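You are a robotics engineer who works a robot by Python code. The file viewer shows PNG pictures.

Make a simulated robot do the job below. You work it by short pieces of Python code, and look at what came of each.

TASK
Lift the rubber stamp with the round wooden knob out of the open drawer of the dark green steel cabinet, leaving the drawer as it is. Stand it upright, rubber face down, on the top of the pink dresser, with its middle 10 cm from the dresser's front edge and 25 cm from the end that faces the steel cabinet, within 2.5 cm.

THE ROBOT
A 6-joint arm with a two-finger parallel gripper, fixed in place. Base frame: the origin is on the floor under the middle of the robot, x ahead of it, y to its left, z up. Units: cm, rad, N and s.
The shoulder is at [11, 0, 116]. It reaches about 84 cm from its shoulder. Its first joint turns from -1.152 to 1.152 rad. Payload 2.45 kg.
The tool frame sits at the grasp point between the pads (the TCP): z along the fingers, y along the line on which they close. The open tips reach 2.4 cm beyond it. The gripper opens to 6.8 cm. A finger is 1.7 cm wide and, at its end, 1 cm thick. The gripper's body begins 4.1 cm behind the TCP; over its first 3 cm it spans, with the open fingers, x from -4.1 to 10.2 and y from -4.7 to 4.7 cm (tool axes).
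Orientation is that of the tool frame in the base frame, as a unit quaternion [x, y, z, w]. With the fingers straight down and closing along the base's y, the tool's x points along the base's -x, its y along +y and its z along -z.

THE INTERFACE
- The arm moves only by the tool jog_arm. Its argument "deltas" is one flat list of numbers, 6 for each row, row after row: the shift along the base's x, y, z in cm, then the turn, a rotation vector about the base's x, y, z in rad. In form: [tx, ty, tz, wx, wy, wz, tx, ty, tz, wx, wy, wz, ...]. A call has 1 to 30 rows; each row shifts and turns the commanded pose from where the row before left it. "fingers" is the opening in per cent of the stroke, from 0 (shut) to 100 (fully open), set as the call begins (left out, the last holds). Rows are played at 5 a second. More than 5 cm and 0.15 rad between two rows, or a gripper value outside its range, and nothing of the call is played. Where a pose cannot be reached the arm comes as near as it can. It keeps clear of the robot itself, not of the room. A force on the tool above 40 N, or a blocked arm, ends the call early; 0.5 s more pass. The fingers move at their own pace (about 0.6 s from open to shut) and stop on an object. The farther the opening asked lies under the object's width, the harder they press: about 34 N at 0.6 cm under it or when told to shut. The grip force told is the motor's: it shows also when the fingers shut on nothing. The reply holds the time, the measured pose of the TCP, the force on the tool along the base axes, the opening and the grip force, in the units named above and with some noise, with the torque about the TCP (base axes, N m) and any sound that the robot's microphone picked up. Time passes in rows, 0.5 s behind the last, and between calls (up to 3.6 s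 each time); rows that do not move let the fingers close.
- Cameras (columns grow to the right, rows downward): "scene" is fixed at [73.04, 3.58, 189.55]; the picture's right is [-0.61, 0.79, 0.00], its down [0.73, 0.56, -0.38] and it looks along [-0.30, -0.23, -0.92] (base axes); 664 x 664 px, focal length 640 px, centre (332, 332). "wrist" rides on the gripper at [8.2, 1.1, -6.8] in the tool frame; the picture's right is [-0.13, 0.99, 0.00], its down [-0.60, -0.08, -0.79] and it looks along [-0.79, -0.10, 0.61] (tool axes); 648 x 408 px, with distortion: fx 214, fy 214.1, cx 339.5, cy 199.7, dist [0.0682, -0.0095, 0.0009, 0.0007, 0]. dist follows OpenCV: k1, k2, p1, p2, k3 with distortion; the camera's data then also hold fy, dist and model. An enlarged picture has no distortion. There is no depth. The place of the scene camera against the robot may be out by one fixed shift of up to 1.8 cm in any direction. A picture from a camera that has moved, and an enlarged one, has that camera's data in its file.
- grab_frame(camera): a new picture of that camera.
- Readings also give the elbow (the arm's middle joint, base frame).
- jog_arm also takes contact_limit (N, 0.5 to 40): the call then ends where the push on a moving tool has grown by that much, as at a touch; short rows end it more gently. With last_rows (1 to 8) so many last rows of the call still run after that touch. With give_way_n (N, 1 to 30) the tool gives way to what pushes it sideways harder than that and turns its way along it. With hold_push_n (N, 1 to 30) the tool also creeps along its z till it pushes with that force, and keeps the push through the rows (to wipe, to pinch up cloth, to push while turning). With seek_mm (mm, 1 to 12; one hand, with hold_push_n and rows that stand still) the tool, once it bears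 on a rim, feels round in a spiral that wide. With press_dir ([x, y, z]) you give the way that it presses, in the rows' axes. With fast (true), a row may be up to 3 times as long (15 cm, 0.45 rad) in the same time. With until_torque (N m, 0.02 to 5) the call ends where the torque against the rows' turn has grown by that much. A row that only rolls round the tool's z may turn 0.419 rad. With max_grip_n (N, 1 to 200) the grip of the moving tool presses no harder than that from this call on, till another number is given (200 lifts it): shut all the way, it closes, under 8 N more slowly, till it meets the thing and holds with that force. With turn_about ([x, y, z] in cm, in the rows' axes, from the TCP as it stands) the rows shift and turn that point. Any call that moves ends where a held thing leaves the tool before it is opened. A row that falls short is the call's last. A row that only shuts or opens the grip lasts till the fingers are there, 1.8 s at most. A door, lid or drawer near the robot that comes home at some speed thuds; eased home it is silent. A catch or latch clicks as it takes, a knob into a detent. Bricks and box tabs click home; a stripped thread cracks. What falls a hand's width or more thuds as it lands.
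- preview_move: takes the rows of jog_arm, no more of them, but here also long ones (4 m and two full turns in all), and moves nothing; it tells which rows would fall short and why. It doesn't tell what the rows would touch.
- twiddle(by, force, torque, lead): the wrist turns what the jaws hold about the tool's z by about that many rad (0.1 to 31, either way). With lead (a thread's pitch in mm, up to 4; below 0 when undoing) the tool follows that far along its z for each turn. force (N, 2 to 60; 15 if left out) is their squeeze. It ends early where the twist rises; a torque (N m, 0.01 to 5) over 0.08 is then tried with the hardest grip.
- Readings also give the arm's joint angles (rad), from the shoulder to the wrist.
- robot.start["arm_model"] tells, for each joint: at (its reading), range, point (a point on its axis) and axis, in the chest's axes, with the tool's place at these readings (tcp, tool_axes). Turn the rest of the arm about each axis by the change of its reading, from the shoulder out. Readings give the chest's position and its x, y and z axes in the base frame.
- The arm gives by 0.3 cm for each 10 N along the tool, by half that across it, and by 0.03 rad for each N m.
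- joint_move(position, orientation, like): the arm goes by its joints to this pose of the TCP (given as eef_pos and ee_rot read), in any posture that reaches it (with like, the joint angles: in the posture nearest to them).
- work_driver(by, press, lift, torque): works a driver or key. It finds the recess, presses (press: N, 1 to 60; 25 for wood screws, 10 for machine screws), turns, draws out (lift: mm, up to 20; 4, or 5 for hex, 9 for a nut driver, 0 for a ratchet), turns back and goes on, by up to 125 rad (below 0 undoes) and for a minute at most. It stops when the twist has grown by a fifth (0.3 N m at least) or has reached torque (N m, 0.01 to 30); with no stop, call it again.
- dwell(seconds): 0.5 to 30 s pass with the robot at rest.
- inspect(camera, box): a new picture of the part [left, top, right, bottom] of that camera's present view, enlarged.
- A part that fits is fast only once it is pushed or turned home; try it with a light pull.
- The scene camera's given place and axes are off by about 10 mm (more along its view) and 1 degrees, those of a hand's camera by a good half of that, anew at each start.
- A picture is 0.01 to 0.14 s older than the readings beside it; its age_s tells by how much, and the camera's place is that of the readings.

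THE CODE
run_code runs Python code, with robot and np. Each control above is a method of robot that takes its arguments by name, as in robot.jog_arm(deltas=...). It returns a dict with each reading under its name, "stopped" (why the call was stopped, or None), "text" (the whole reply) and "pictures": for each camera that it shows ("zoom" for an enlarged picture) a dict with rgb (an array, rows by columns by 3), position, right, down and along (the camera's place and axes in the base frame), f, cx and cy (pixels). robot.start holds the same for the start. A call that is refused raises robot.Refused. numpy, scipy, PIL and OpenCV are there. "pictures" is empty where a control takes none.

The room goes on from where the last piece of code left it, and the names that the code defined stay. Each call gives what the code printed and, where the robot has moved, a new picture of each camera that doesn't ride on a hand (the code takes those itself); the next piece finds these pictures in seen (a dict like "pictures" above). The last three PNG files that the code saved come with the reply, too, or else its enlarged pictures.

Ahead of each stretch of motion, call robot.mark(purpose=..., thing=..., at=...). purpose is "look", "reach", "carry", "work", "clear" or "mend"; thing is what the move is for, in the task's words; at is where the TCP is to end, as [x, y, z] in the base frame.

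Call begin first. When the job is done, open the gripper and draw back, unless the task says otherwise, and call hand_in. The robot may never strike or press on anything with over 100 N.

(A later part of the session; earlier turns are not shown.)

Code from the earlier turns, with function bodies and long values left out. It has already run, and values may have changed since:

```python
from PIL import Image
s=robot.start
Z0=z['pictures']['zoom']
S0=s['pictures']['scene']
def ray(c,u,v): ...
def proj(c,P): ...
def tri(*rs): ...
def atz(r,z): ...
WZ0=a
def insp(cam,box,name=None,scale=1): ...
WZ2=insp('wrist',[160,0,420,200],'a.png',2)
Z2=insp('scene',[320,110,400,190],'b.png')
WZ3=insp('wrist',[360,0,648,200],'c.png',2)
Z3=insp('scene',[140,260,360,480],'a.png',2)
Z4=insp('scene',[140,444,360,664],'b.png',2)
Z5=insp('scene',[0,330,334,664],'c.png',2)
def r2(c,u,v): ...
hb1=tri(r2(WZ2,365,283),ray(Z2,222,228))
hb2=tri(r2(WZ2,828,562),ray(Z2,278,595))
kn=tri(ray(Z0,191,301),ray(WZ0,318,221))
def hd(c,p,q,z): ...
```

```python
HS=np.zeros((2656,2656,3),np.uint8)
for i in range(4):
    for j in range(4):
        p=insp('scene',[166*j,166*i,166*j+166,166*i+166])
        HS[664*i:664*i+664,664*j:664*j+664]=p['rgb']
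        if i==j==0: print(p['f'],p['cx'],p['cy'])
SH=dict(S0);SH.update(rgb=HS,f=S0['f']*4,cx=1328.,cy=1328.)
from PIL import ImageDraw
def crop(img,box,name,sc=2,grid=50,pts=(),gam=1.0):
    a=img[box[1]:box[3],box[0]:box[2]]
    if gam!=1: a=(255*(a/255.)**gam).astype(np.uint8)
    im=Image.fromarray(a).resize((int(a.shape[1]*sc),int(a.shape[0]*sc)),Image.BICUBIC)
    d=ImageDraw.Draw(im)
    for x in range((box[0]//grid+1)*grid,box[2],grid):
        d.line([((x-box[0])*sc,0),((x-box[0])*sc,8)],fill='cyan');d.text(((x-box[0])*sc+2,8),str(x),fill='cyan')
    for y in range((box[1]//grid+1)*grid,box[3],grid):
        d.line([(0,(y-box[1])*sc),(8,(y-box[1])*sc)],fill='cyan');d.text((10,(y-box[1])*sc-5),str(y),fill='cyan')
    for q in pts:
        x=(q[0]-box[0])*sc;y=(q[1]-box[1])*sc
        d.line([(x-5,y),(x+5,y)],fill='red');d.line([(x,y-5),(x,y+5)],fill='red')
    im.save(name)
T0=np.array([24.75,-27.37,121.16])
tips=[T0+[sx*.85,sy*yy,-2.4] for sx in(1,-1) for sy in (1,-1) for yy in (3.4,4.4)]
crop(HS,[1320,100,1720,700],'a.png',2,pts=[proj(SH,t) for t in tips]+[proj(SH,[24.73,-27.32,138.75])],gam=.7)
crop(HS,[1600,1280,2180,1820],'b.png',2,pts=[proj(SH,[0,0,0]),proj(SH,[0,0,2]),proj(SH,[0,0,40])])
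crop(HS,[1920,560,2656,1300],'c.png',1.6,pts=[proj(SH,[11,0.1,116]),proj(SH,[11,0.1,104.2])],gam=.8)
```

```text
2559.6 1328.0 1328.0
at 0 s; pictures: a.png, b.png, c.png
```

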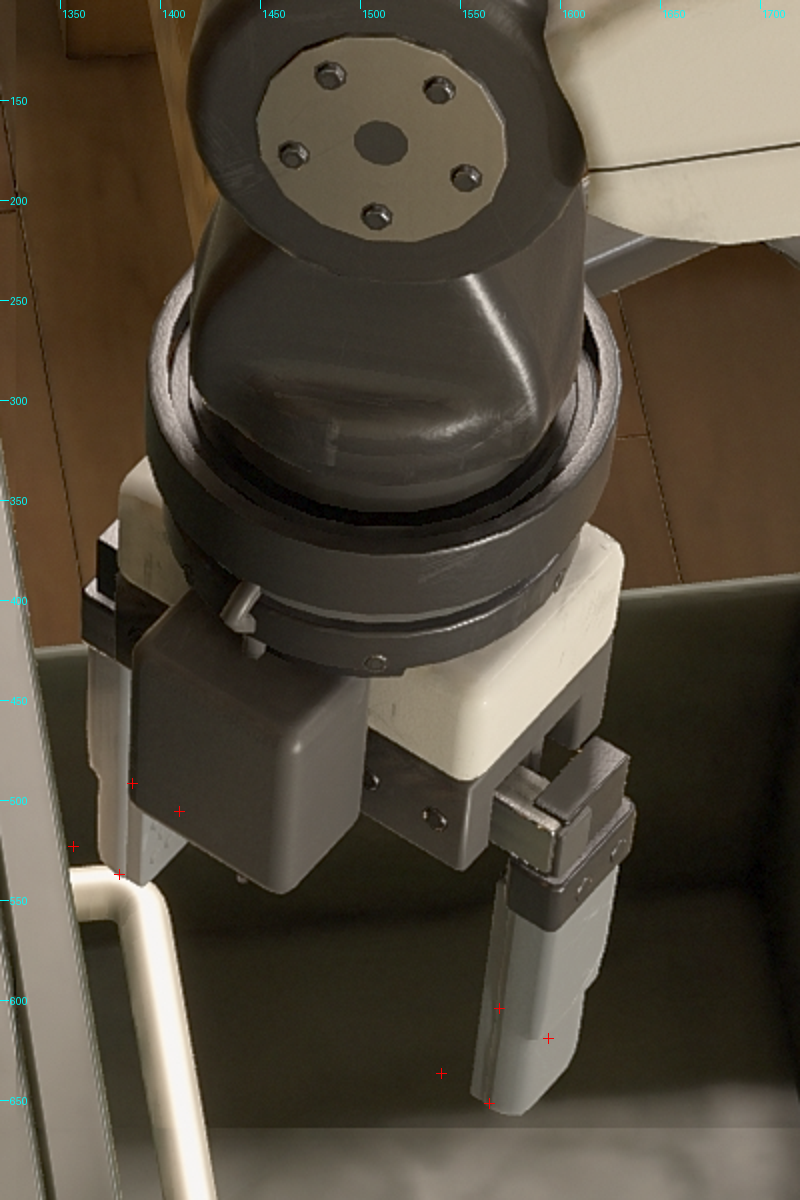

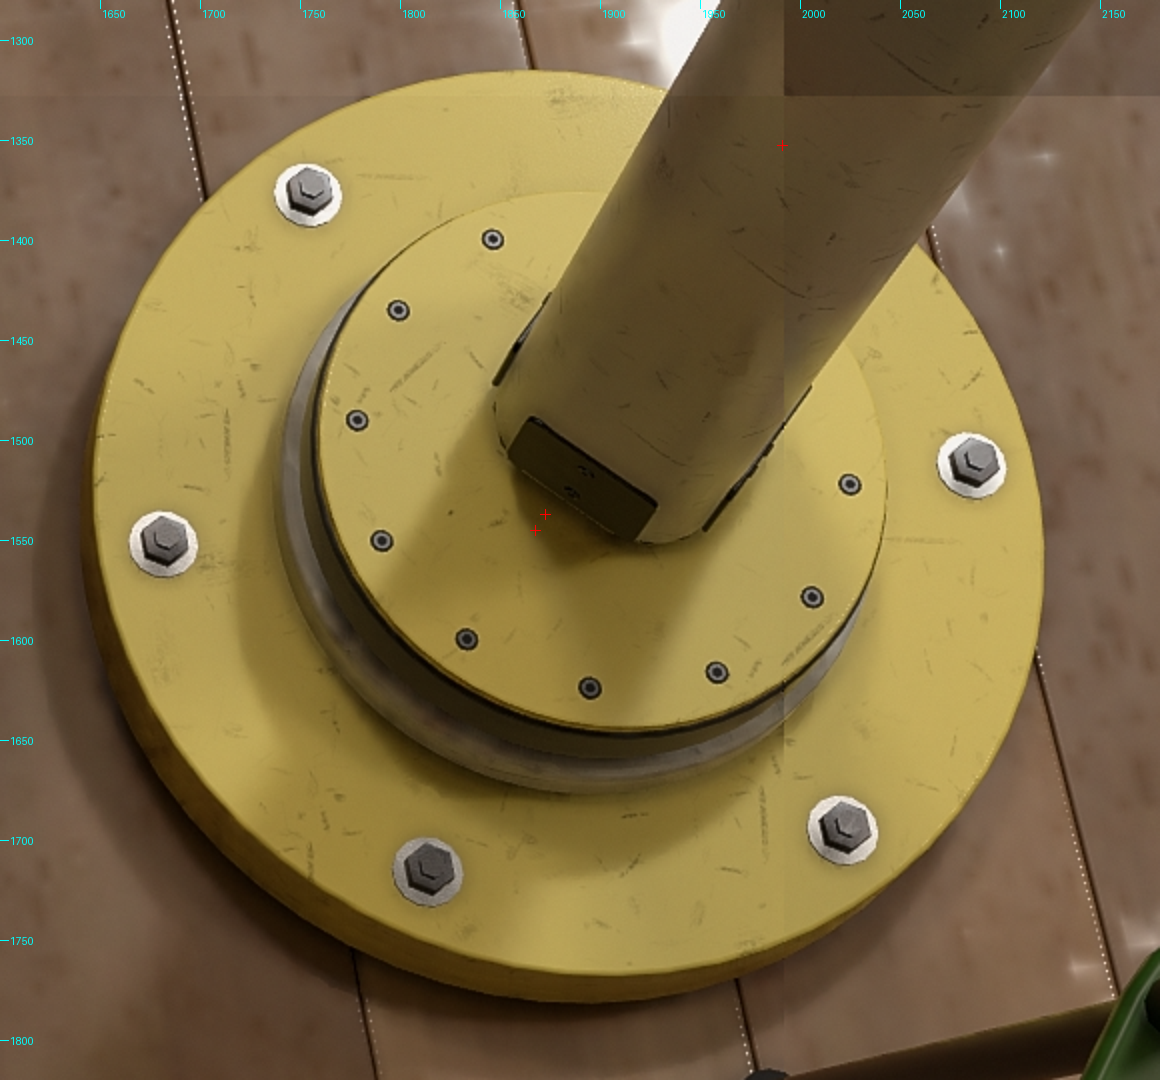

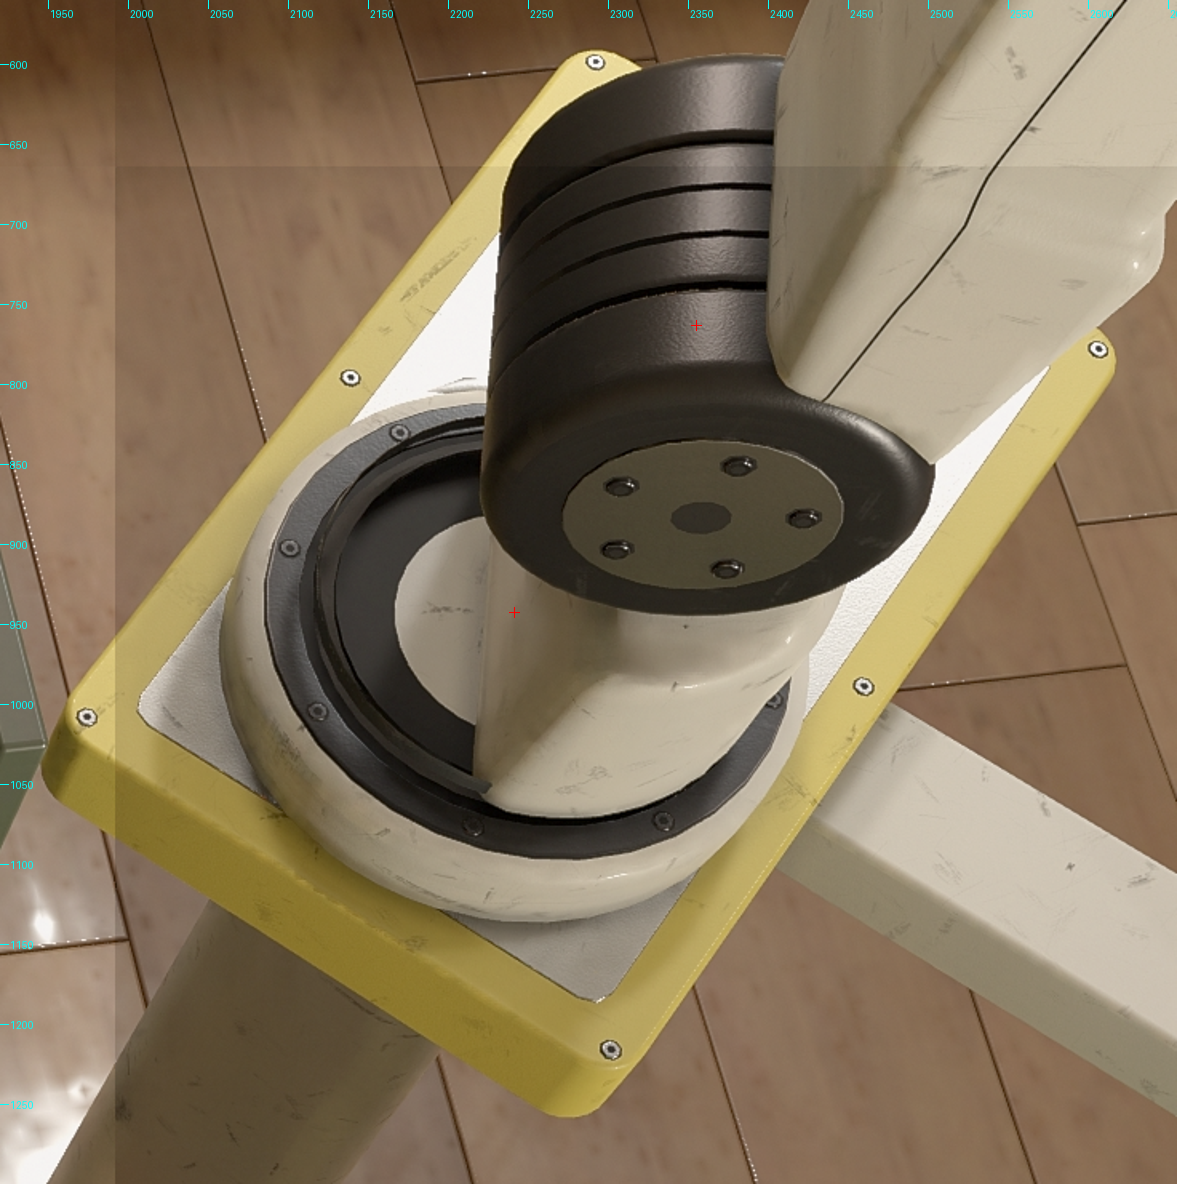

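```python
from scipy.optimize import least_squares
from scipy.spatial.transform import Rotation as Rot
from scipy.ndimage import map_coordinates, gaussian_filter
def adj(c,p):
    R=Rot.from_rotvec(p[3:6]).as_matrix();o=dict(c)
    o['position']=np.array(c['position'])+p[:3]
    for k in('right','down','along'):o[k]=R@np.array(c[k])
    return o
def fitline(img,p,q,hw=6,n=40,mode='edge'):
    g=gaussian_filter(img.astype(float).mean(2),1.0)
    p=np.array(p,float);q=np.array(q,float);d=(q-p)/np.linalg.norm(q-p);m=np.array([-d[1],d[0]])
    ss=np.arange(-hw,hw+.01,.25);P=[]
    for t in np.linspace(0,1,n):
        c=p+(q-p)*t
        pr=np.mean([map_coordinates(g,[(c[1]+k*d[1]+ss*m[1]-.5),(c[0]+k*d[0]+ss*m[0]-.5)],order=1,mode='nearest') for k in range(-3,4)],0)
        sc={'edge':np.abs(np.gradient(pr)),'dark':-pr,'up':np.gradient(pr),'dn':-np.gradient(pr)}[mode]
        P.append((t,ss[np.argmax(sc)]))
    P=np.array(P)
    r=least_squares(lambda k:k[0]+k[1]*P[:,0]-P[:,1],[np.median(P[:,1]),0],loss='cauchy',f_scale=.5)
    return p+m*r.x[0],q+m*(r.x[0]+r.x[1]),float(np.median(np.abs(r.fun)))
crop(HS,[1100,700,1700,1900],'a.png',1.1,gam=.7,grid=100)
crop(HS,[1100,1700,2100,2656],'b.png',1.2,gam=.7,grid=100)
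crop(HS,[0,700,1450,1750],'c.png',1,gam=.7,grid=100)
```

```text
at 0 s; pictures: a.png, b.png, c.png
```

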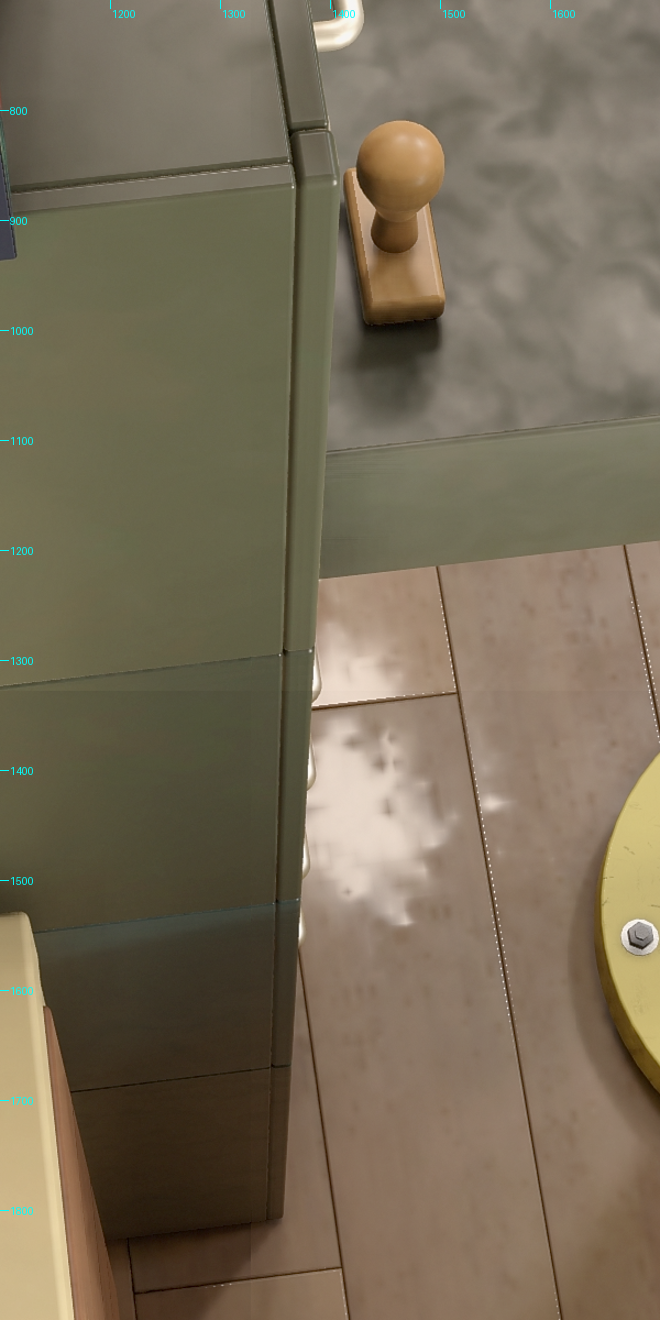

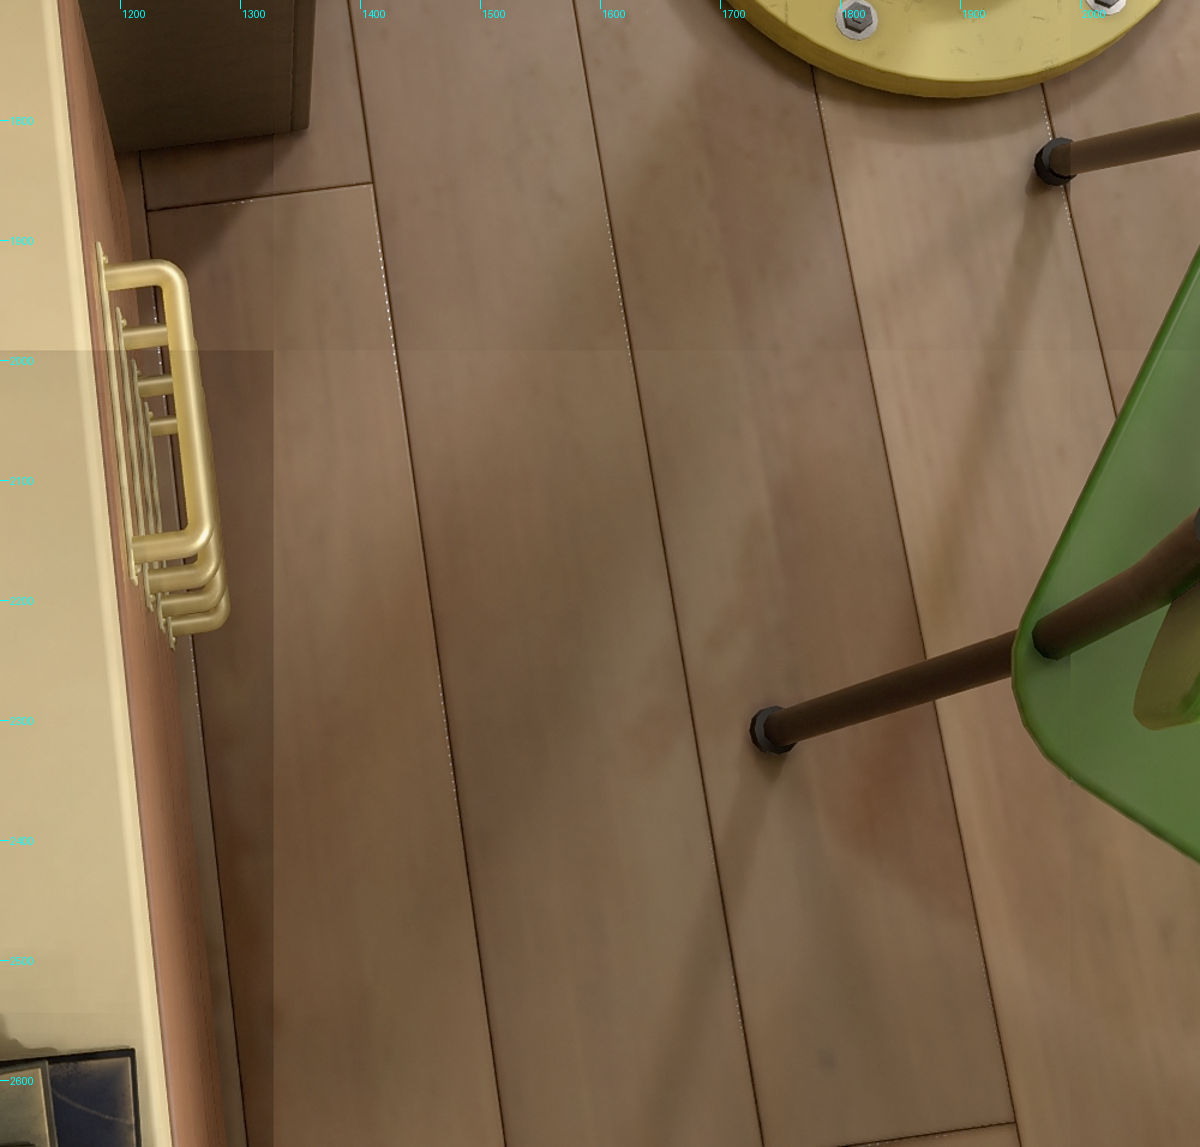

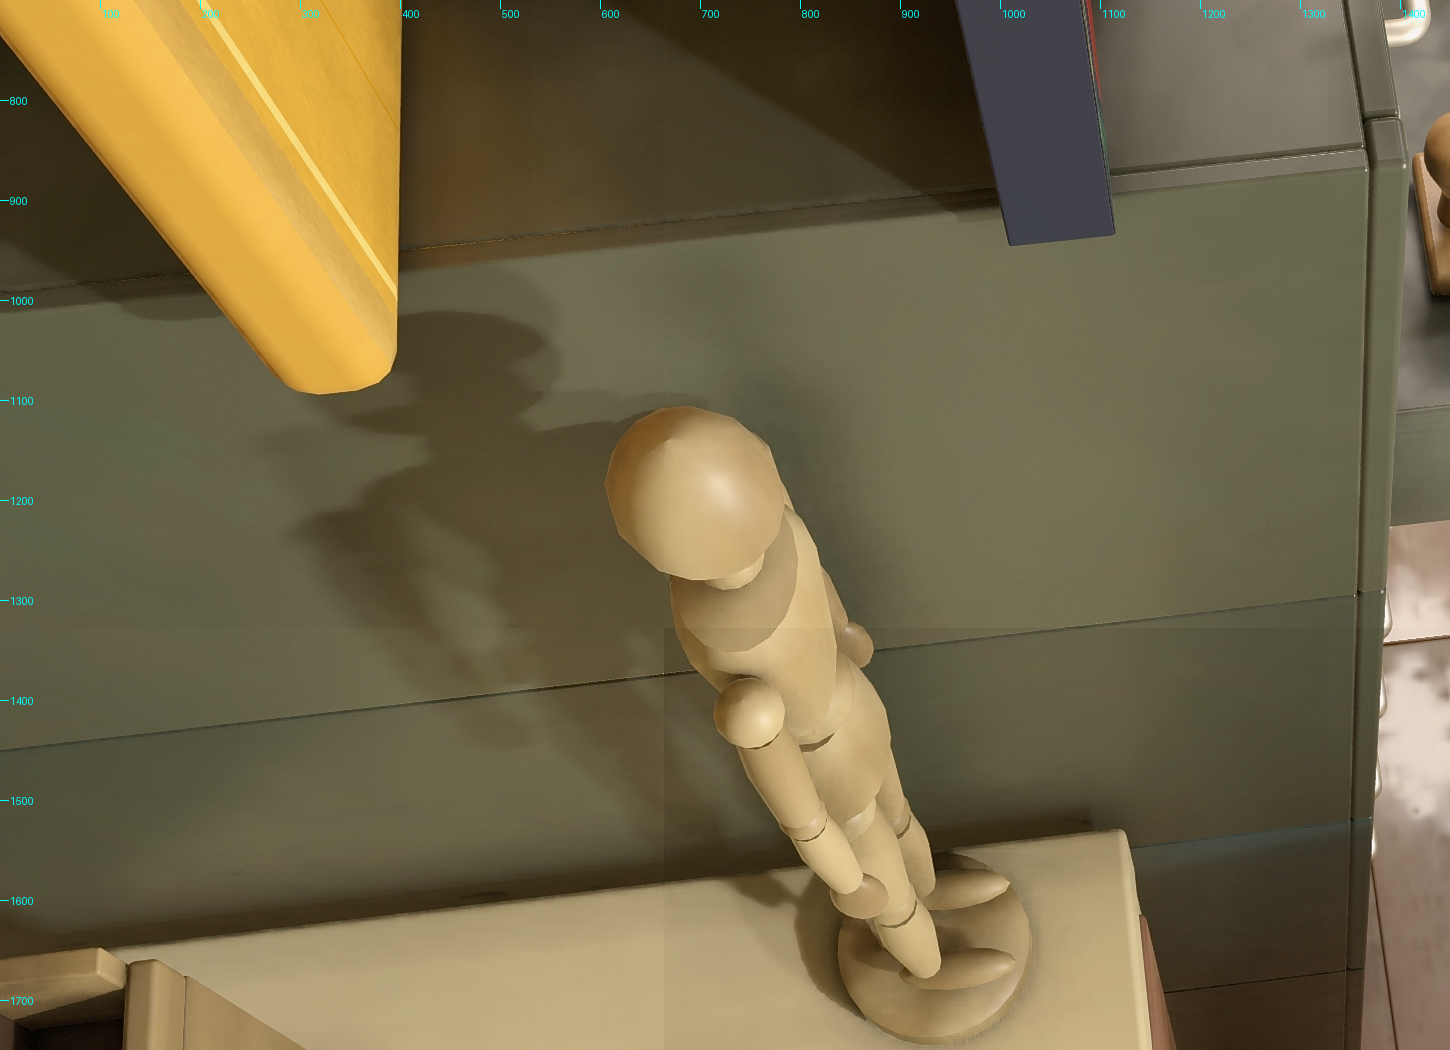

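```python
LN=[('a',fitline(HS,(1500,1225),(1734,2645),8,60,'dark')),
('a',fitline(HS,(1374,1580),(1521,2645),8,60,'dark')),
('a',fitline(HS,(1780,1770),(1948,2645),8,60,'dark')),
('a',fitline(HS,(2014,565),(2084,830),6,30,'dark')),
('n',fitline(HS,(10,1449),(1345,1296),6,60,'dark')),
('z',fitline(HS,(1393,1200),(1357,1795),6,60,'edge')),
('z',fitline(HS,(1367,900),(1346,1660),5,60,'dark')),
]
for l in LN:print(l)
bolts=[(1754,1377),(1681.5,1552),(1814,1716),(2021.5,1695),(2086,1512.5)]
scr=[(1846.5,1399.5),(1799,1435),(1778.5,1490),(1791,1550.5),(1833.5,1599.5),(1895,1624),(1958.5,1616),(2006,1578.5),(2025,1522)]
plate=[(1974.4,1008.1),(2301.9,1216.3),(2139,796),(2460,989),(2292,598.5),(2606.5,778)]
ring=[(2170,830.3),(2101,902.5),(2118.8,1004.4),(2215.6,1076.3),(2335,1072.8)]
for nm,L,z in(('b',bolts,3.5),('s',scr,12),('p',plate,102),('r',ring,104.5)):
    print(nm,[atz(ray(SH,*q),z)[:2] for q in L])
```

```text
('a', (array([1499.24, 1225.13]), array([1734.64, 2644.89]), 0.08418961278726944))
('a', (array([1373.85, 1580.02]), array([1520.53, 2645.06]), 0.097518783697775))
('a', (array([1778.43, 1770.3 ]), array([1948.36, 2644.93]), 0.13590667539094003))
('a', (array([2010.02,  566.05]), array([2084.,  830.]), 0.06467675949738738))
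('n', (array([  10.18, 1450.56]), array([1345.15, 1297.3 ]), 0.07645613156682551))
('z', (array([1391.24, 1199.89]), array([1358.  , 1795.06]), 0.15612200390527453))
('z', (array([1370.67,  900.1 ]), array([1348.34, 1660.06]), 0.19129066221144142))
b [array([ -4.78, -14.47]), array([ 10.42, -10.84]), array([14.87,  4.13]), array([ 4.14, 15.45]), array([-11.04,  11.82])]
s [array([-3.93, -7.21]), array([ 0.56, -8.45]), array([ 5.05, -7.26]), array([ 8.34, -3.97]), array([9.54, 0.5 ]), array([8.38, 4.99]), array([5.1 , 8.27]), array([0.63, 9.48]), array([-3.86,  8.31])]
p [array([18.34, -6.76]), array([18.41,  7.79]), array([ 5.94, -6.72]), array([6.  , 7.83]), array([-6.47, -6.69]), array([-6.4 ,  7.86])]
r [array([ 8.49, -4.65]), array([12.96, -5.08]), array([16.42, -2.22]), array([16.86,  2.24]), array([14.  ,  5.71])]
at 0 s; pictures: none, as the robot has not moved
```

```python
def linres(c,p,q,D):
    o,d1=ray(c,*p);o,d2=ray(c,*q)
    m=np.cross(d1+d2,D);m/=np.linalg.norm(m)
    return m@d1*c['f']
def scene_res(x):
    c=adj(SH,x[:6]);th=x[6];r=[]
    D={'a':np.array([np.cos(th),np.sin(th),0]),'n':np.array([-np.sin(th),np.cos(th),0]),'z':np.array([0,0,1.])}
    for k,(p,q,_) in LN: r.append(linres(c,p,q,D[k])/0.25)
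    for L,cx,(R,z,ph),st in((bolts,(0,0),x[7:10],60),(scr,(0,0),x[10:13],30),(ring,(11,0),x[13:16],45)):
        for i,q in enumerate(L):
            an=ph+np.radians(st*i)
            r+=list((proj(c,[cx[0]+R*np.cos(an),cx[1]+R*np.sin(an),z])-q)/1.0)
    w,h=x[16:18]
    for i,q in enumerate(plate): r+=list((proj(c,[x[18+i//2],w*(-1,1)[i%2],h])-q)/1.0)
    ax=np.array([.8944,.4473,0])
    r+=list((proj(c,np.array([11,0,116])+x[21]*ax)-(2358,883.8))/2)
    r+=list((proj(c,np.array([24.75,-27.39,138.85])+x[22]*ax)-(1510.5,171.5))/3)
    r+=list((proj(c,T0+[.85,3.4,-2.4])-(1556,648))/3)
    r+=list((proj(c,T0+[.85,-3.4,-2.4])-(1391.5,542.5))/3)
    r+=list(x[:3]/1.3)+list(x[3:6]/0.015)
    return np.array(r)
x0=np.array([0,0,0,0,0,0,np.pi/4,15.6,3.5,np.radians(-110),9,12,np.radians(-120),5.8,104.5,np.radians(-118),7.3,102,18.4,6,-6.4,4,3])
fs=least_squares(scene_res,x0);xs=fs.x
print(xs[:3],np.degrees(xs[3:7]),xs[7:]);print(fs.fun)
cov=np.linalg.inv(fs.jac.T@fs.jac);print(np.sqrt(np.diag(cov))[:3],np.degrees(np.sqrt(np.diag(cov))[3:7]))
sp=xs[:6];th=xs[6]
A=np.array([np.cos(th),np.sin(th),0]);N=np.array([-np.sin(th),np.cos(th),0]);UP=np.array([0,0,1.])
M=np.array([A,N,UP])
def sc(c):return adj(c,sp)
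def show(nm,t):print(nm,t[0],'a,n,z',M@t[0],t[1])
show('hb1',tri(r2(WZ2,365,283),ray(sc(Z2),222,228)));show('hb2',tri(r2(WZ2,828,562),ray(sc(Z2),278,595)))
show('knob',tri(ray(sc(Z0),191,301),ray(WZ0,318,221)))
show('drawer corner',tri(r2(WZ3,1080,112),ray(sc(Z0),630,518)))
show('front top corner',tri(r2(WZ3,1262,188),r2(sc(S0),966,513)))
show('stamp fr',tri(ray(WZ0,426,183),ray(sc(Z0),230,430)))
show('stamp bl',tri(ray(WZ0,196,122),ray(sc(Z0),140,306)))
WZ4=insp('wrist',[465,165,545,235],'a.png',2)
WZ5=insp('wrist',[215,120,475,300],'b.png',2)
print([ (sx,sy,proj(WZ5,T0+[sx*.85,sy*3.4,-2.4])*2) for sx in(1,-1) for sy in (1,-1)])
```

```text
[ 0.02 -0.35  0.13] [ 0.03  0.03  0.2  44.98] [ 15.53   4.64  -1.86   9.03  10.88  -2.09   5.89 104.35  -2.06   7.31
 101.73  18.09   5.62  -6.85   4.52   2.96]
[-0.24  0.67 -0.05  0.16 -0.29  1.32 -1.32 -0.14  0.12 -0.05 -0.06 -0.13
 -0.15  0.02 -0.    0.03 -0.08 -0.14  0.04  0.16  0.06  0.13  0.05 -0.12
 -0.16 -0.08  0.11  0.01 -0.11  0.03  0.09  0.15  0.01 -0.04 -0.01 -0.01
  0.01  0.1  -0.   -0.19  0.02  0.15 -0.04 -0.04  0.03 -0.22  0.13  0.03
 -0.26 -0.1   0.04 -0.01 -0.12  0.14  0.14  0.17  0.08  0.26  0.01  0.26
  0.06 -0.95 -0.91  0.35  0.9   0.01 -0.27  0.1   0.03  0.03  0.23]
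[0.13 0.08 0.15] [0.02 0.03 0.07 0.07]
hb1 [ 21.6  -34.14 112.49] a,n,z [ -8.85 -39.42 112.49] [0.3, 0.3]
hb2 [ 27.55 -28.11 112.76] a,n,z [ -0.38 -39.35 112.76] [0.02, 0.02]
knob [ 25.44 -26.66 103.46] a,n,z [ -0.85 -36.84 103.46] [0.19, 0.19]
drawer corner [ 24.75  -7.69 107.19] a,n,z [ 12.07 -22.93 107.19] [0.57, 0.57]
front top corner [ 24.81  -6.86 110.57] a,n,z [ 12.71 -22.39 110.57] [0.34, 0.34]
stamp fr [ 26.62 -23.48  98.77] a,n,z [  2.23 -35.42  98.77] [0.26, 0.26]
stamp bl [ 24.23 -29.86  98.61] a,n,z [ -3.96 -38.25  98.61] [0.15, 0.15]
[(1, 1, array([896.26, 221.64])), (1, -1, array([378.63, 270.1 ])), (-1, 1, array([909.28, 114.06])), (-1, -1, array([332.74, 174.17]))]
at 0 s; pictures: a.png, b.png
```

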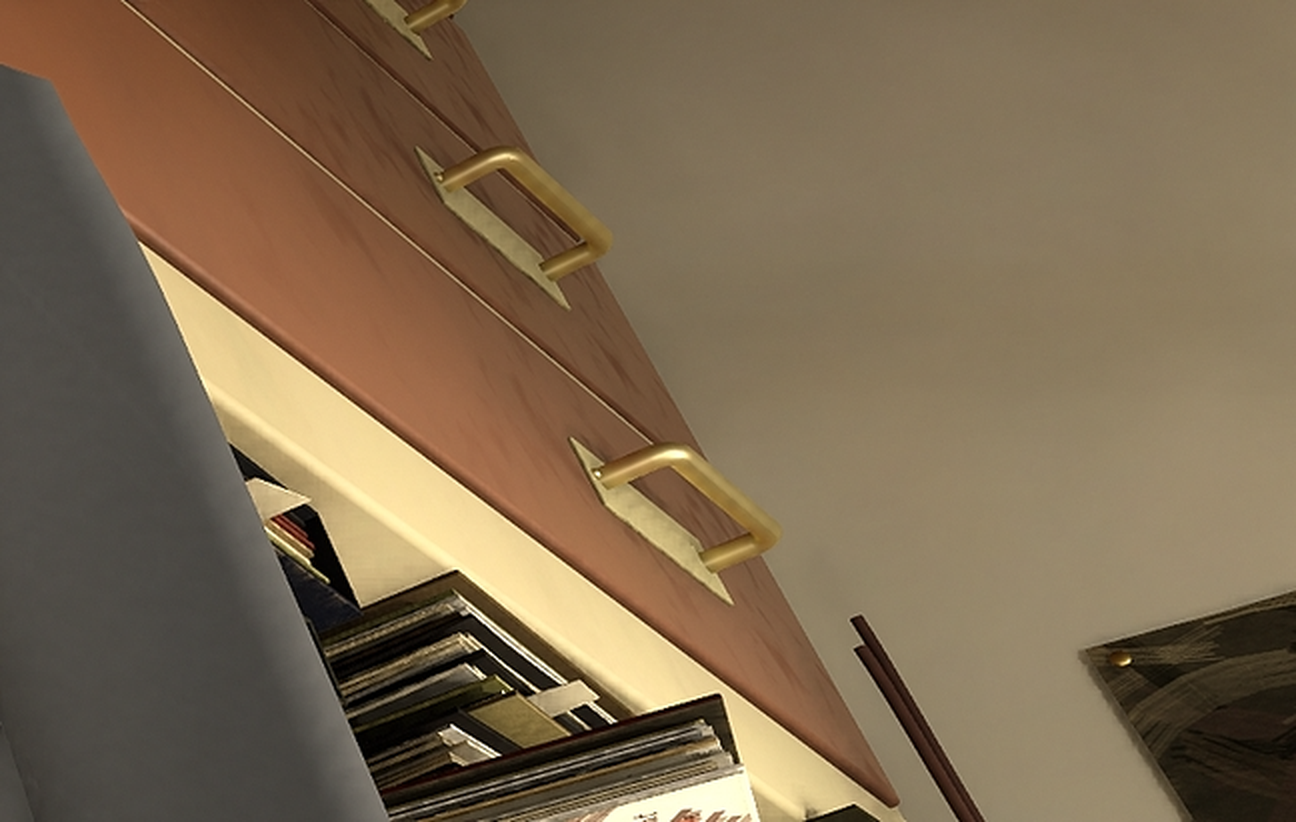

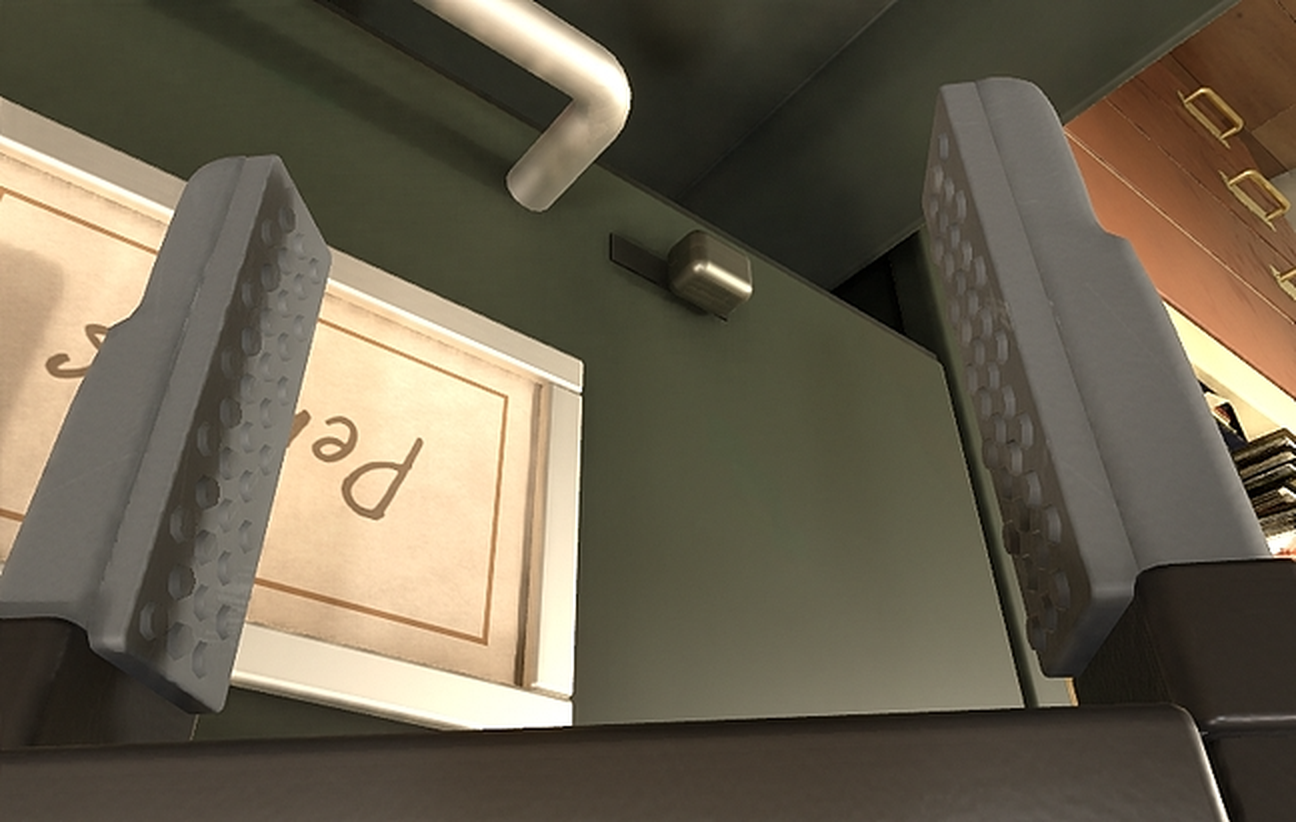

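```python
def fl2(c,p,q,hw=3,mode='edge'): 
    r=fitline(c['rgb'],np.array(p)/2,np.array(q)/2,hw,30,mode);return (c,r[0],r[1],r[2])
WL=[('a',fl2(WZ2,(10,165),(560,478),2)),
('n',fl2(WZ3,(430,582),(900,252),3)),
('n',fl2(WZ3,(200,528),(760,20),3)),
('a',fl2(WZ4,(160,258),(880,797),4)),
('z',fl2(WZ4,(500,85),(880,765),4)),
('z',fl2(WZ5,(583,400),(574,690),3)),
('z',fl2(WZ5,(947,380),(1023,700),2)),
('n',fl2(WZ3,(620,638),(860,533),3)),
]
for k,l in WL: print(k,l[1]*2,l[2]*2,l[3])
PTS={'hb1':((WZ2,365/2,283/2),(Z2,222,228),.2),'hb2':((WZ2,414,281),(Z2,278,595),.2),'knob':((WZ0,318,219),(Z0,191,301),.05),
'dc':((WZ3,540,56),(Z0,630,518),.2),'ftc':((WZ3,631,94),(S0,483,256.5),.3),'sfr':((WZ0,426,183),(Z0,230,430),.15),'sbl':((WZ0,196,122),(Z0,140,306),.15)}
fing=[((1,1),(922,207)),((1,-1),(331,255)),((-1,1),(942,85)),((-1,-1),(278,154))]
def wres(x):
    r=[];D={'a':A,'n':N,'z':UP}
    for k,(c,p,q,_) in WL: r.append(linres(adj(c,x),p,q,D[k])/0.4)
    for (sx,sy),q in fing: r+=list((proj(adj(WZ5,x),T0+[sx*x[6],sy*x[7],-x[8]])-np.array(q)/2)/1.5)
    r+=[(x[6]-.85)/.05,(x[7]-3.45)/.07,(x[8]-2.4)/.1]
    for k,(w,s_,sg) in PTS.items():
        o1,d1=ray(adj(w[0],x),*w[1:]);o2,d2=ray(sc(s_[0]),*s_[1:]);m=np.cross(d1,d2);m/=np.linalg.norm(m)
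        r.append((o1-o2)@m/sg)
        if k=='knob':
            P=tri((o1,d1),(o2,d2))[0]
            D1=131/WZ0['f']*((P-o1)@WZ0['along']);D2=84/Z0['f']*((P-o2)@Z0['along']);r.append((D1-D2)/.04)
    r+=list(x[:3]/.8)+list(x[3:6]/.01)
    return np.array(r)
fw=least_squares(wres,[0,0,0,0,0,0,.85,3.45,2.4],loss='soft_l1');xw=fw.x
print(xw[:3],np.degrees(xw[3:6]),xw[6:]);print(fw.fun)
G={}
for k,(w,s_,sg) in PTS.items():
    t=tri(ray(adj(w[0],xw),*w[1:]),ray(sc(s_[0]),*s_[1:]));show(k,t);G[k]=t[0]
# dresser top front edge: intersect in the (n,z) plane
def nz(r1,r2_):
    o1,d1=[(M@v)[1:] for v in r1];o2,d2=[(M@v)[1:] for v in r2_]
    t=np.linalg.solve(np.array([d1,-d2]).T,o2-o1);return o1+t[0]*d1
print('dresser edge n,z',nz(r2(adj(WZ4,xw),400,535),r2(sc(Z4),968,820)))
def atn(r,n):
    o,d=r;return M@(o+d*(n-o@N)/(d@N))
def ata(r,a):
    o,d=r;return M@(o+d*(a-o@A)/(d@A))
fc=M@atz(ray(sc(SH),1357,1806),0);print('cab floor corner',fc)
print('cab top corner',ata(ray(sc(SH),1407,864),fc[0]))
zh=G['hb2'][2]
print('handle feet',M@atz(r2(adj(WZ2,xw),313,415),zh),M@atz(r2(adj(WZ2,xw),760,657),zh))
```

```text
a [  9.42 166.02] [562.41 473.76] 0.45024951248003653
n [430.73 583.04] [899.42 251.18] 0.16887359278075853
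n [200.78 528.86] [760.45  20.5 ] 0.06802630648641839
a [160.48 257.36] [878.06 799.59] 0.06356342742584012
z [495.42  87.56] [880.08 764.95] 0.11816056443025436
z [582.22 399.98] [573.08 689.97] 0.1704365872448131
z [946.16 380.2 ] [1023.16  699.96] 0.0641137184596557
n [620.28 638.65] [859.68 532.26] 0.0652293303065275
[ 0.99  0.05 -0.86] [-0.27 -0.49 -0.05] [0.82 3.47 2.37]
[  5.19   0.33   0.49  -0.14   0.17   0.18  -0.07 -12.31   0.35  -0.96
   0.68   1.22  -0.35  -0.13  -0.25   0.01  -0.54   0.35  -0.27  -1.
   0.04   0.8   -0.22   0.02  -1.57  -0.17   0.13   1.23   0.07  -1.08
  -0.47  -0.86  -0.09]
hb1 [ 22.18 -33.55 113.27] a,n,z [ -8.02 -39.41 113.27] [0.1, 0.1]
hb2 [ 27.78 -27.97 113.15] a,n,z [ -0.12 -39.42 113.15] [0.0, 0.0]
knob [ 25.93 -26.54 104.26] a,n,z [ -0.42 -37.1  104.26] [0.02, 0.02]
dc [ 25.25  -8.02 107.2 ] a,n,z [ 12.19 -23.52 107.2 ] [0.0, 0.0]
ftc [ 25.28  -7.19 110.46] a,n,z [ 12.79 -22.95 110.46] [0.23, 0.23]
sfr [ 27.15 -23.48  99.6 ] a,n,z [  2.61 -35.81  99.6 ] [0.01, 0.01]
sbl [ 24.88 -29.57  99.77] a,n,z [ -3.31 -38.51  99.77] [0.01, 0.01]
dresser edge n,z [-54.12  77.16]
cab floor corner [ 14.74 -42.14   0.  ]
cab top corner [ 14.74 -42.15 127.68]
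handle feet [ -8.22 -42.11 113.15] [  0.18 -42.12 113.15]
at 0 s; pictures: none, as the robot has not moved
```

```python
SC=sc(SH)
fe=fitline(HS,(1142,1640),(1241,2640),6,60,'edge');ee=fitline(HS,(130,1648),(1110,1530),6,60,'edge');print(fe,ee)
for zt in(76,77.2,78.5):
    print(zt,[M@atz(ray(SC,*q),zt) for q in(ee[0],ee[1],(1128,1545),(1231,2640))])
print('mann base',M@atz(ray(SC,934,1645),78.5),'head',atn(ray(SC,695,1192),(M@atz(ray(SC,934,1645),78.5))[1]-1),ata(ray(SC,695,1192),(M@atz(ray(SC,934,1645),78.5))[0]))
print('books',M@atz(ray(SC,1212,2575),80),'crate',M@atz(r2(sc(Z5),388,480),77.2),M@atz(r2(sc(Z5),380,1200),77.2))
print('chair back top',[M@atz(r2(sc(S0),*q),80) for q in((1220,762),(1040,1150))])
print('stamp bottom',ata(ray(SC,1465,993),2.7))
print('blue book',M@atz(r2(sc(S0),555,465),128),M@atz(r2(sc(S0),555,465),150))
print('latch',atn(r2(adj(WZ5,xw),715,275),-41.1),'label',atn(r2(adj(WZ5,xw),583,390),-41.7),atn(r2(adj(WZ5,xw),574,697),-41.7),'upper drawer bottom',atn(r2(adj(WZ5,xw),940,362),-42.1))
def boxpts(x0,x1,y0,y1,z0,z1,st=.7):
    g=[np.linspace(a,b,max(2,int(abs(b-a)/st)+1)) for a,b in((x0,x1),(y0,y1),(z0,z1))]
    return np.array(np.meshgrid(*g)).reshape(3,-1).T
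def cyl(r,z0,z1):
    return np.array([[r*np.cos(t),r*np.sin(t),z] for t in np.linspace(0,6.28,24) for z in np.arange(z0,z1,.8)])
GP=np.vstack([boxpts(-.9,.9,3.4,4.7,-4.1,2.4),boxpts(-.9,.9,-4.7,-3.4,-4.1,2.4),boxpts(-2.4,2.4,-4.7,4.7,-10,-4.1),boxpts(-4.6,0,-1.8,1.8,-10,-4.1),boxpts(0,10.4,-2.5,4.5,-10,-4.1),cyl(3.8,-21,-9)])
def sdbox(P,lo,hi):
    lo=np.array(lo);hi=np.array(hi);q=np.abs(P-(lo+hi)/2)-(hi-lo)/2
    return np.linalg.norm(np.maximum(q,0),axis=1)+np.minimum(q.max(1),0)
OB={'cab':([-23,-100,0],[14.8,-42.1,127.7]),'handle':([-8.7,-42.1,112.7],[.65,-38.9,113.7]),'latch':([3,-42.1,112.5],[5.5,-41,114]),'label':([-9,-42.1,117],[1,-41.6,124]),
'dfront':([-21,-23.6,95],[13.2,-22,110.5]),'dside':([11.9,-42,96],[12.5,-23,107.2]),'dfloor':([-21,-42,96],[12.5,-23,97.8])}
def clear(P,R,pts=None):
    Q=((GP if pts is None else pts)@R.T+P)@M.T
    return {k:round(float(sdbox(Q,*v).min()),1) for k,v in OB.items()}
def Rtool(yaw,lean,ldir=None):
    # yaw: heading of the tool x in the base; the hand leans back toward heading ldir
    ldir=yaw if ldir is None else ldir
    x=np.array([np.cos(yaw),np.sin(yaw),0]);z=-UP;R=np.array([x,np.cross(z,x),z]).T
    L=np.array([np.cos(ldir),np.sin(ldir),0])
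    return Rot.from_rotvec(np.cross(UP,L)*lean).as_matrix()@R
def j1(P,R):
    w=P-17.7*R[:,2];return np.arctan2(-w[1],w[0]-11)
K=G['knob']
for yaw,ld in((118,118),(105,105),(90,90),(75,75),(60,60),(180,100),(180,118),(150,115),(135,118)):
    for le in(10,15,20,25):
        R=Rtool(*np.radians([yaw,le,ld]));print(yaw,ld,le,round(j1(K,R),3),clear(K,R))
```

```text
(array([1141.34, 1640.07]), array([1241.68, 2639.93]), 0.08751481525710922) (array([ 130.1 , 1648.86]), array([1110.33, 1532.77]), 0.27586868476294235)
76 [array([ 16.35, -99.7 ,  76.  ]), array([ 16.37, -54.77,  76.  ]), array([ 17.07, -54.01,  76.  ]), array([ 62.78, -54.26,  76.  ])]
77.2 [array([ 16.75, -99.17,  77.2 ]), array([ 16.77, -54.71,  77.2 ]), array([ 17.45, -53.96,  77.2 ]), array([ 62.69, -54.21,  77.2 ])]
78.5 [array([ 17.18, -98.59,  78.5 ]), array([ 17.2 , -54.65,  78.5 ]), array([ 17.88, -53.91,  78.5 ]), array([ 62.58, -54.15,  78.5 ])]
mann base [ 21.45 -62.96  78.5 ] head [ 18.99 -63.96 120.64] [ 21.45 -62.93 125.51]
books [ 60.15 -54.57  80.  ] crate [ 25.27 -87.4   77.2 ] [ 54.5 -87.3  77.2]
chair back top [array([24.7 ,  4.76, 80.  ]), array([ 54.6 , -18.98,  80.  ])]
stamp bottom [  2.7  -37.25  98.58]
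blue book [ 16.04 -50.68 128.  ] [ 29.57 -50.21 150.  ]
latch [  3.86 -41.1  113.99] label [  1.24 -41.7  117.55] [  1.26 -41.7  122.57] upper drawer bottom [ 12.78 -42.1  111.39]
118 118 10 1.056 {'cab': 0.8, 'handle': -0.4, 'latch': 1.6, 'label': 2.5, 'dfront': 1.6, 'dside': 4.8, 'dfloor': 3.9}
118 118 15 1.054 {'cab': 1.2, 'handle': -0.3, 'latch': 2.2, 'label': 2.9, 'dfront': 0.9, 'dside': 4.6, 'dfloor': 3.9}
118 118 20 1.053 {'cab': 1.7, 'handle': -0.1, 'latch': 2.7, 'label': 3.6, 'dfront': 0.2, 'dside': 4.5, 'dfloor': 3.9}
118 118 25 1.051 {'cab': 1.9, 'handle': 0.3, 'latch': 2.9, 'label': 4.4, 'dfront': -0.3, 'dside': 4.2, 'dfloor': 3.9}
105 105 10 1.031 {'cab': 0.8, 'handle': -0.4, 'latch': 0.7, 'label': 2.4, 'dfront': 2.1, 'dside': 2.9, 'dfloor': 3.9}
105 105 15 1.015 {'cab': 1.2, 'handle': -0.3, 'latch': 1.3, 'label': 2.7, 'dfront': 1.5, 'dside': 2.6, 'dfloor': 3.9}
105 105 20 0.998 {'cab': 1.2, 'handle': -0.3, 'latch': 1.9, 'label': 3.3, 'dfront': 0.8, 'dside': 2.3, 'dfloor': 3.9}
105 105 25 0.979 {'cab': 1.1, 'handle': 0.1, 'latch': 2.4, 'label': 4.0, 'dfront': 0.4, 'dside': 2.0, 'dfloor': 3.9}
90 90 10 1.004 {'cab': 0.5, 'handle': -0.5, 'latch': 0.5, 'label': 2.3, 'dfront': 3.5, 'dside': 1.3, 'dfloor': 3.9}
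90 90 15 0.974 {'cab': 0.6, 'handle': -0.3, 'latch': 0.5, 'label': 2.7, 'dfront': 2.9, 'dside': 1.0, 'dfloor': 3.9}
90 90 20 0.941 {'cab': 0.5, 'handle': -0.5, 'latch': 0.9, 'label': 3.1, 'dfront': 2.4, 'dside': 0.5, 'dfloor': 3.9}
90 90 25 0.906 {'cab': 0.4, 'handle': -0.1, 'latch': 1.4, 'label': 3.7, 'dfront': 2.1, 'dside': 0.2, 'dfloor': 3.9}
75 75 10 0.983 {'cab': 0.1, 'handle': -0.5, 'latch': 0.4, 'label': 1.8, 'dfront': 5.5, 'dside': 0.5, 'dfloor': 3.9}
75 75 15 0.941 {'cab': 0.2, 'handle': -0.3, 'latch': 0.4, 'label': 2.6, 'dfront': 5.1, 'dside': 0.1, 'dfloor': 3.9}
75 75 20 0.898 {'cab': 0.1, 'handle': -0.5, 'latch': 0.4, 'label': 3.1, 'dfront': 4.7, 'dside': -0.3, 'dfloor': 3.9}
75 75 25 0.853 {'cab': 0.0, 'handle': -0.2, 'latch': 0.4, 'label': 3.4, 'dfront': 4.5, 'dside': -0.3, 'dfloor': 3.9}
60 60 10 0.967 {'cab': 0.0, 'handle': -0.4, 'latch': -0.0, 'label': 1.4, 'dfront': 8.0, 'dside': 0.5, 'dfloor': 3.9}
60 60 15 0.919 {'cab': 0.1, 'handle': -0.4, 'latch': -0.0, 'label': 1.9, 'dfront': 7.8, 'dside': 0.1, 'dfloor': 3.9}
60 60 20 0.87 {'cab': 0.0, 'handle': -0.4, 'latch': -0.0, 'label': 2.6, 'dfront': 7.7, 'dside': -0.2, 'dfloor': 3.9}
60 60 25 0.821 {'cab': -0.0, 'handle': -0.2, 'latch': -0.0, 'label': 3.2, 'dfront': 7.5, 'dside': -0.3, 'dfloor': 3.9}
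180 100 10 1.022 {'cab': 0.6, 'handle': -0.4, 'latch': 0.8, 'label': 2.2, 'dfront': 2.0, 'dside': 6.9, 'dfloor': 3.3}
180 100 15 1.0 {'cab': 0.7, 'handle': -0.4, 'latch': 1.1, 'label': 2.5, 'dfront': 1.4, 'dside': 6.7, 'dfloor': 2.9}
180 100 20 0.978 {'cab': 0.6, 'handle': -0.4, 'latch': 1.7, 'label': 3.0, 'dfront': 0.8, 'dside': 6.4, 'dfloor': 2.6}
180 100 25 0.953 {'cab': 0.6, 'handle': -0.1, 'latch': 2.2, 'label': 3.7, 'dfront': 0.2, 'dside': 6.1, 'dfloor': 2.3}
180 118 10 1.056 {'cab': 0.7, 'handle': -0.3, 'latch': 1.3, 'label': 2.3, 'dfront': 1.8, 'dside': 7.1, 'dfloor': 3.3}
180 118 15 1.054 {'cab': 0.6, 'handle': -0.4, 'latch': 1.6, 'label': 2.7, 'dfront': 1.0, 'dside': 7.0, 'dfloor': 3.0}
180 118 20 1.053 {'cab': 0.5, 'handle': -0.3, 'latch': 2.0, 'label': 3.4, 'dfront': 0.2, 'dside': 6.9, 'dfloor': 2.6}
180 118 25 1.051 {'cab': 0.5, 'handle': 0.1, 'latch': 2.5, 'label': 4.2, 'dfront': -0.3, 'dside': 6.7, 'dfloor': 2.4}
150 115 10 1.05 {'cab': 0.8, 'handle': -0.4, 'latch': 1.2, 'label': 2.4, 'dfront': 1.1, 'dside': 7.0, 'dfloor': 3.5}
150 115 15 1.045 {'cab': 1.2, 'handle': -0.3, 'latch': 1.8, 'label': 2.8, 'dfront': 0.4, 'dside': 6.9, 'dfloor': 3.3}
150 115 20 1.04 {'cab': 1.7, 'handle': -0.3, 'latch': 2.3, 'label': 3.5, 'dfront': -0.3, 'dside': 6.7, 'dfloor': 3.0}
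150 115 25 1.034 {'cab': 2.1, 'handle': 0.1, 'latch': 2.7, 'label': 4.3, 'dfront': -0.7, 'dside': 6.6, 'dfloor': 2.8}
135 118 10 1.056 {'cab': 1.1, 'handle': -0.4, 'latch': 1.4, 'label': 2.6, 'dfront': 1.9, 'dside': 7.4, 'dfloor': 3.7}
135 118 15 1.054 {'cab': 1.5, 'handle': -0.4, 'latch': 1.6, 'label': 3.1, 'dfront': 1.1, 'dside': 7.3, 'dfloor': 3.6}
135 118 20 1.053 {'cab': 2.0, 'handle': 0.0, 'latch': 2.0, 'label': 3.8, 'dfront': 0.4, 'dside': 7.2, 'dfloor': 3.4}
135 118 25 1.051 {'cab': 2.4, 'handle': 0.5, 'latch': 2.5, 'label': 4.7, 'dfront': -0.1, 'dside': 7.0, 'dfloor': 3.3}
at 0 s; pictures: none, as the robot has not moved
```

```python
R0=Rot.from_quat(s['ee_rot']).as_matrix()
def wire(d,c,P,R,b,col,k=1):
    x0,x1,y0,y1,z0,z1=b
    V=[np.array([x,y,z]) for x in(x0,x1) for y in(y0,y1) for z in(z0,z1)]
    for i in range(8):
        for j in range(i):
            if bin(i^j).count('1')==1:
                d.line([tuple(proj(c,P+R@V[i])*k),tuple(proj(c,P+R@V[j])*k)],fill=col)
Z6=insp('scene',[330,20,480,170])
im=Image.fromarray((255*(Z6['rgb']/255.)**.7).astype(np.uint8)).resize((1328,1328),Image.BICUBIC);im.save('a.png');d=ImageDraw.Draw(im)
c=sc(Z6)
wire(d,c,T0,R0,(-4.1,-1.9,-1.4,1.4,-8.5,-5.2),'red',2)
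wire(d,c,T0,R0,(-1.9,1.9,-3.4,3.4,-8.3,-4.1),'lime',2)
for P in([8.2,1.1,-6.8],[10.2,1.1,-7.1],[10.2,4.7,-7.1],[10.2,4.7,-4.1]):
    q=proj(c,T0+R0@P)*2;d.ellipse([q[0]-4,q[1]-4,q[0]+4,q[1]+4],outline='cyan');d.text((q[0]+6,q[1]),str(P),fill='cyan')
for z in(-9,-11.1):
    d.line([tuple(proj(c,T0+R0@[3.4*np.cos(t),3.4*np.sin(t),z])*2) for t in np.linspace(0,6.29,50)],fill='yellow')
im.save('b.png')
```

```text
at 0 s; pictures: a.png, b.png
```

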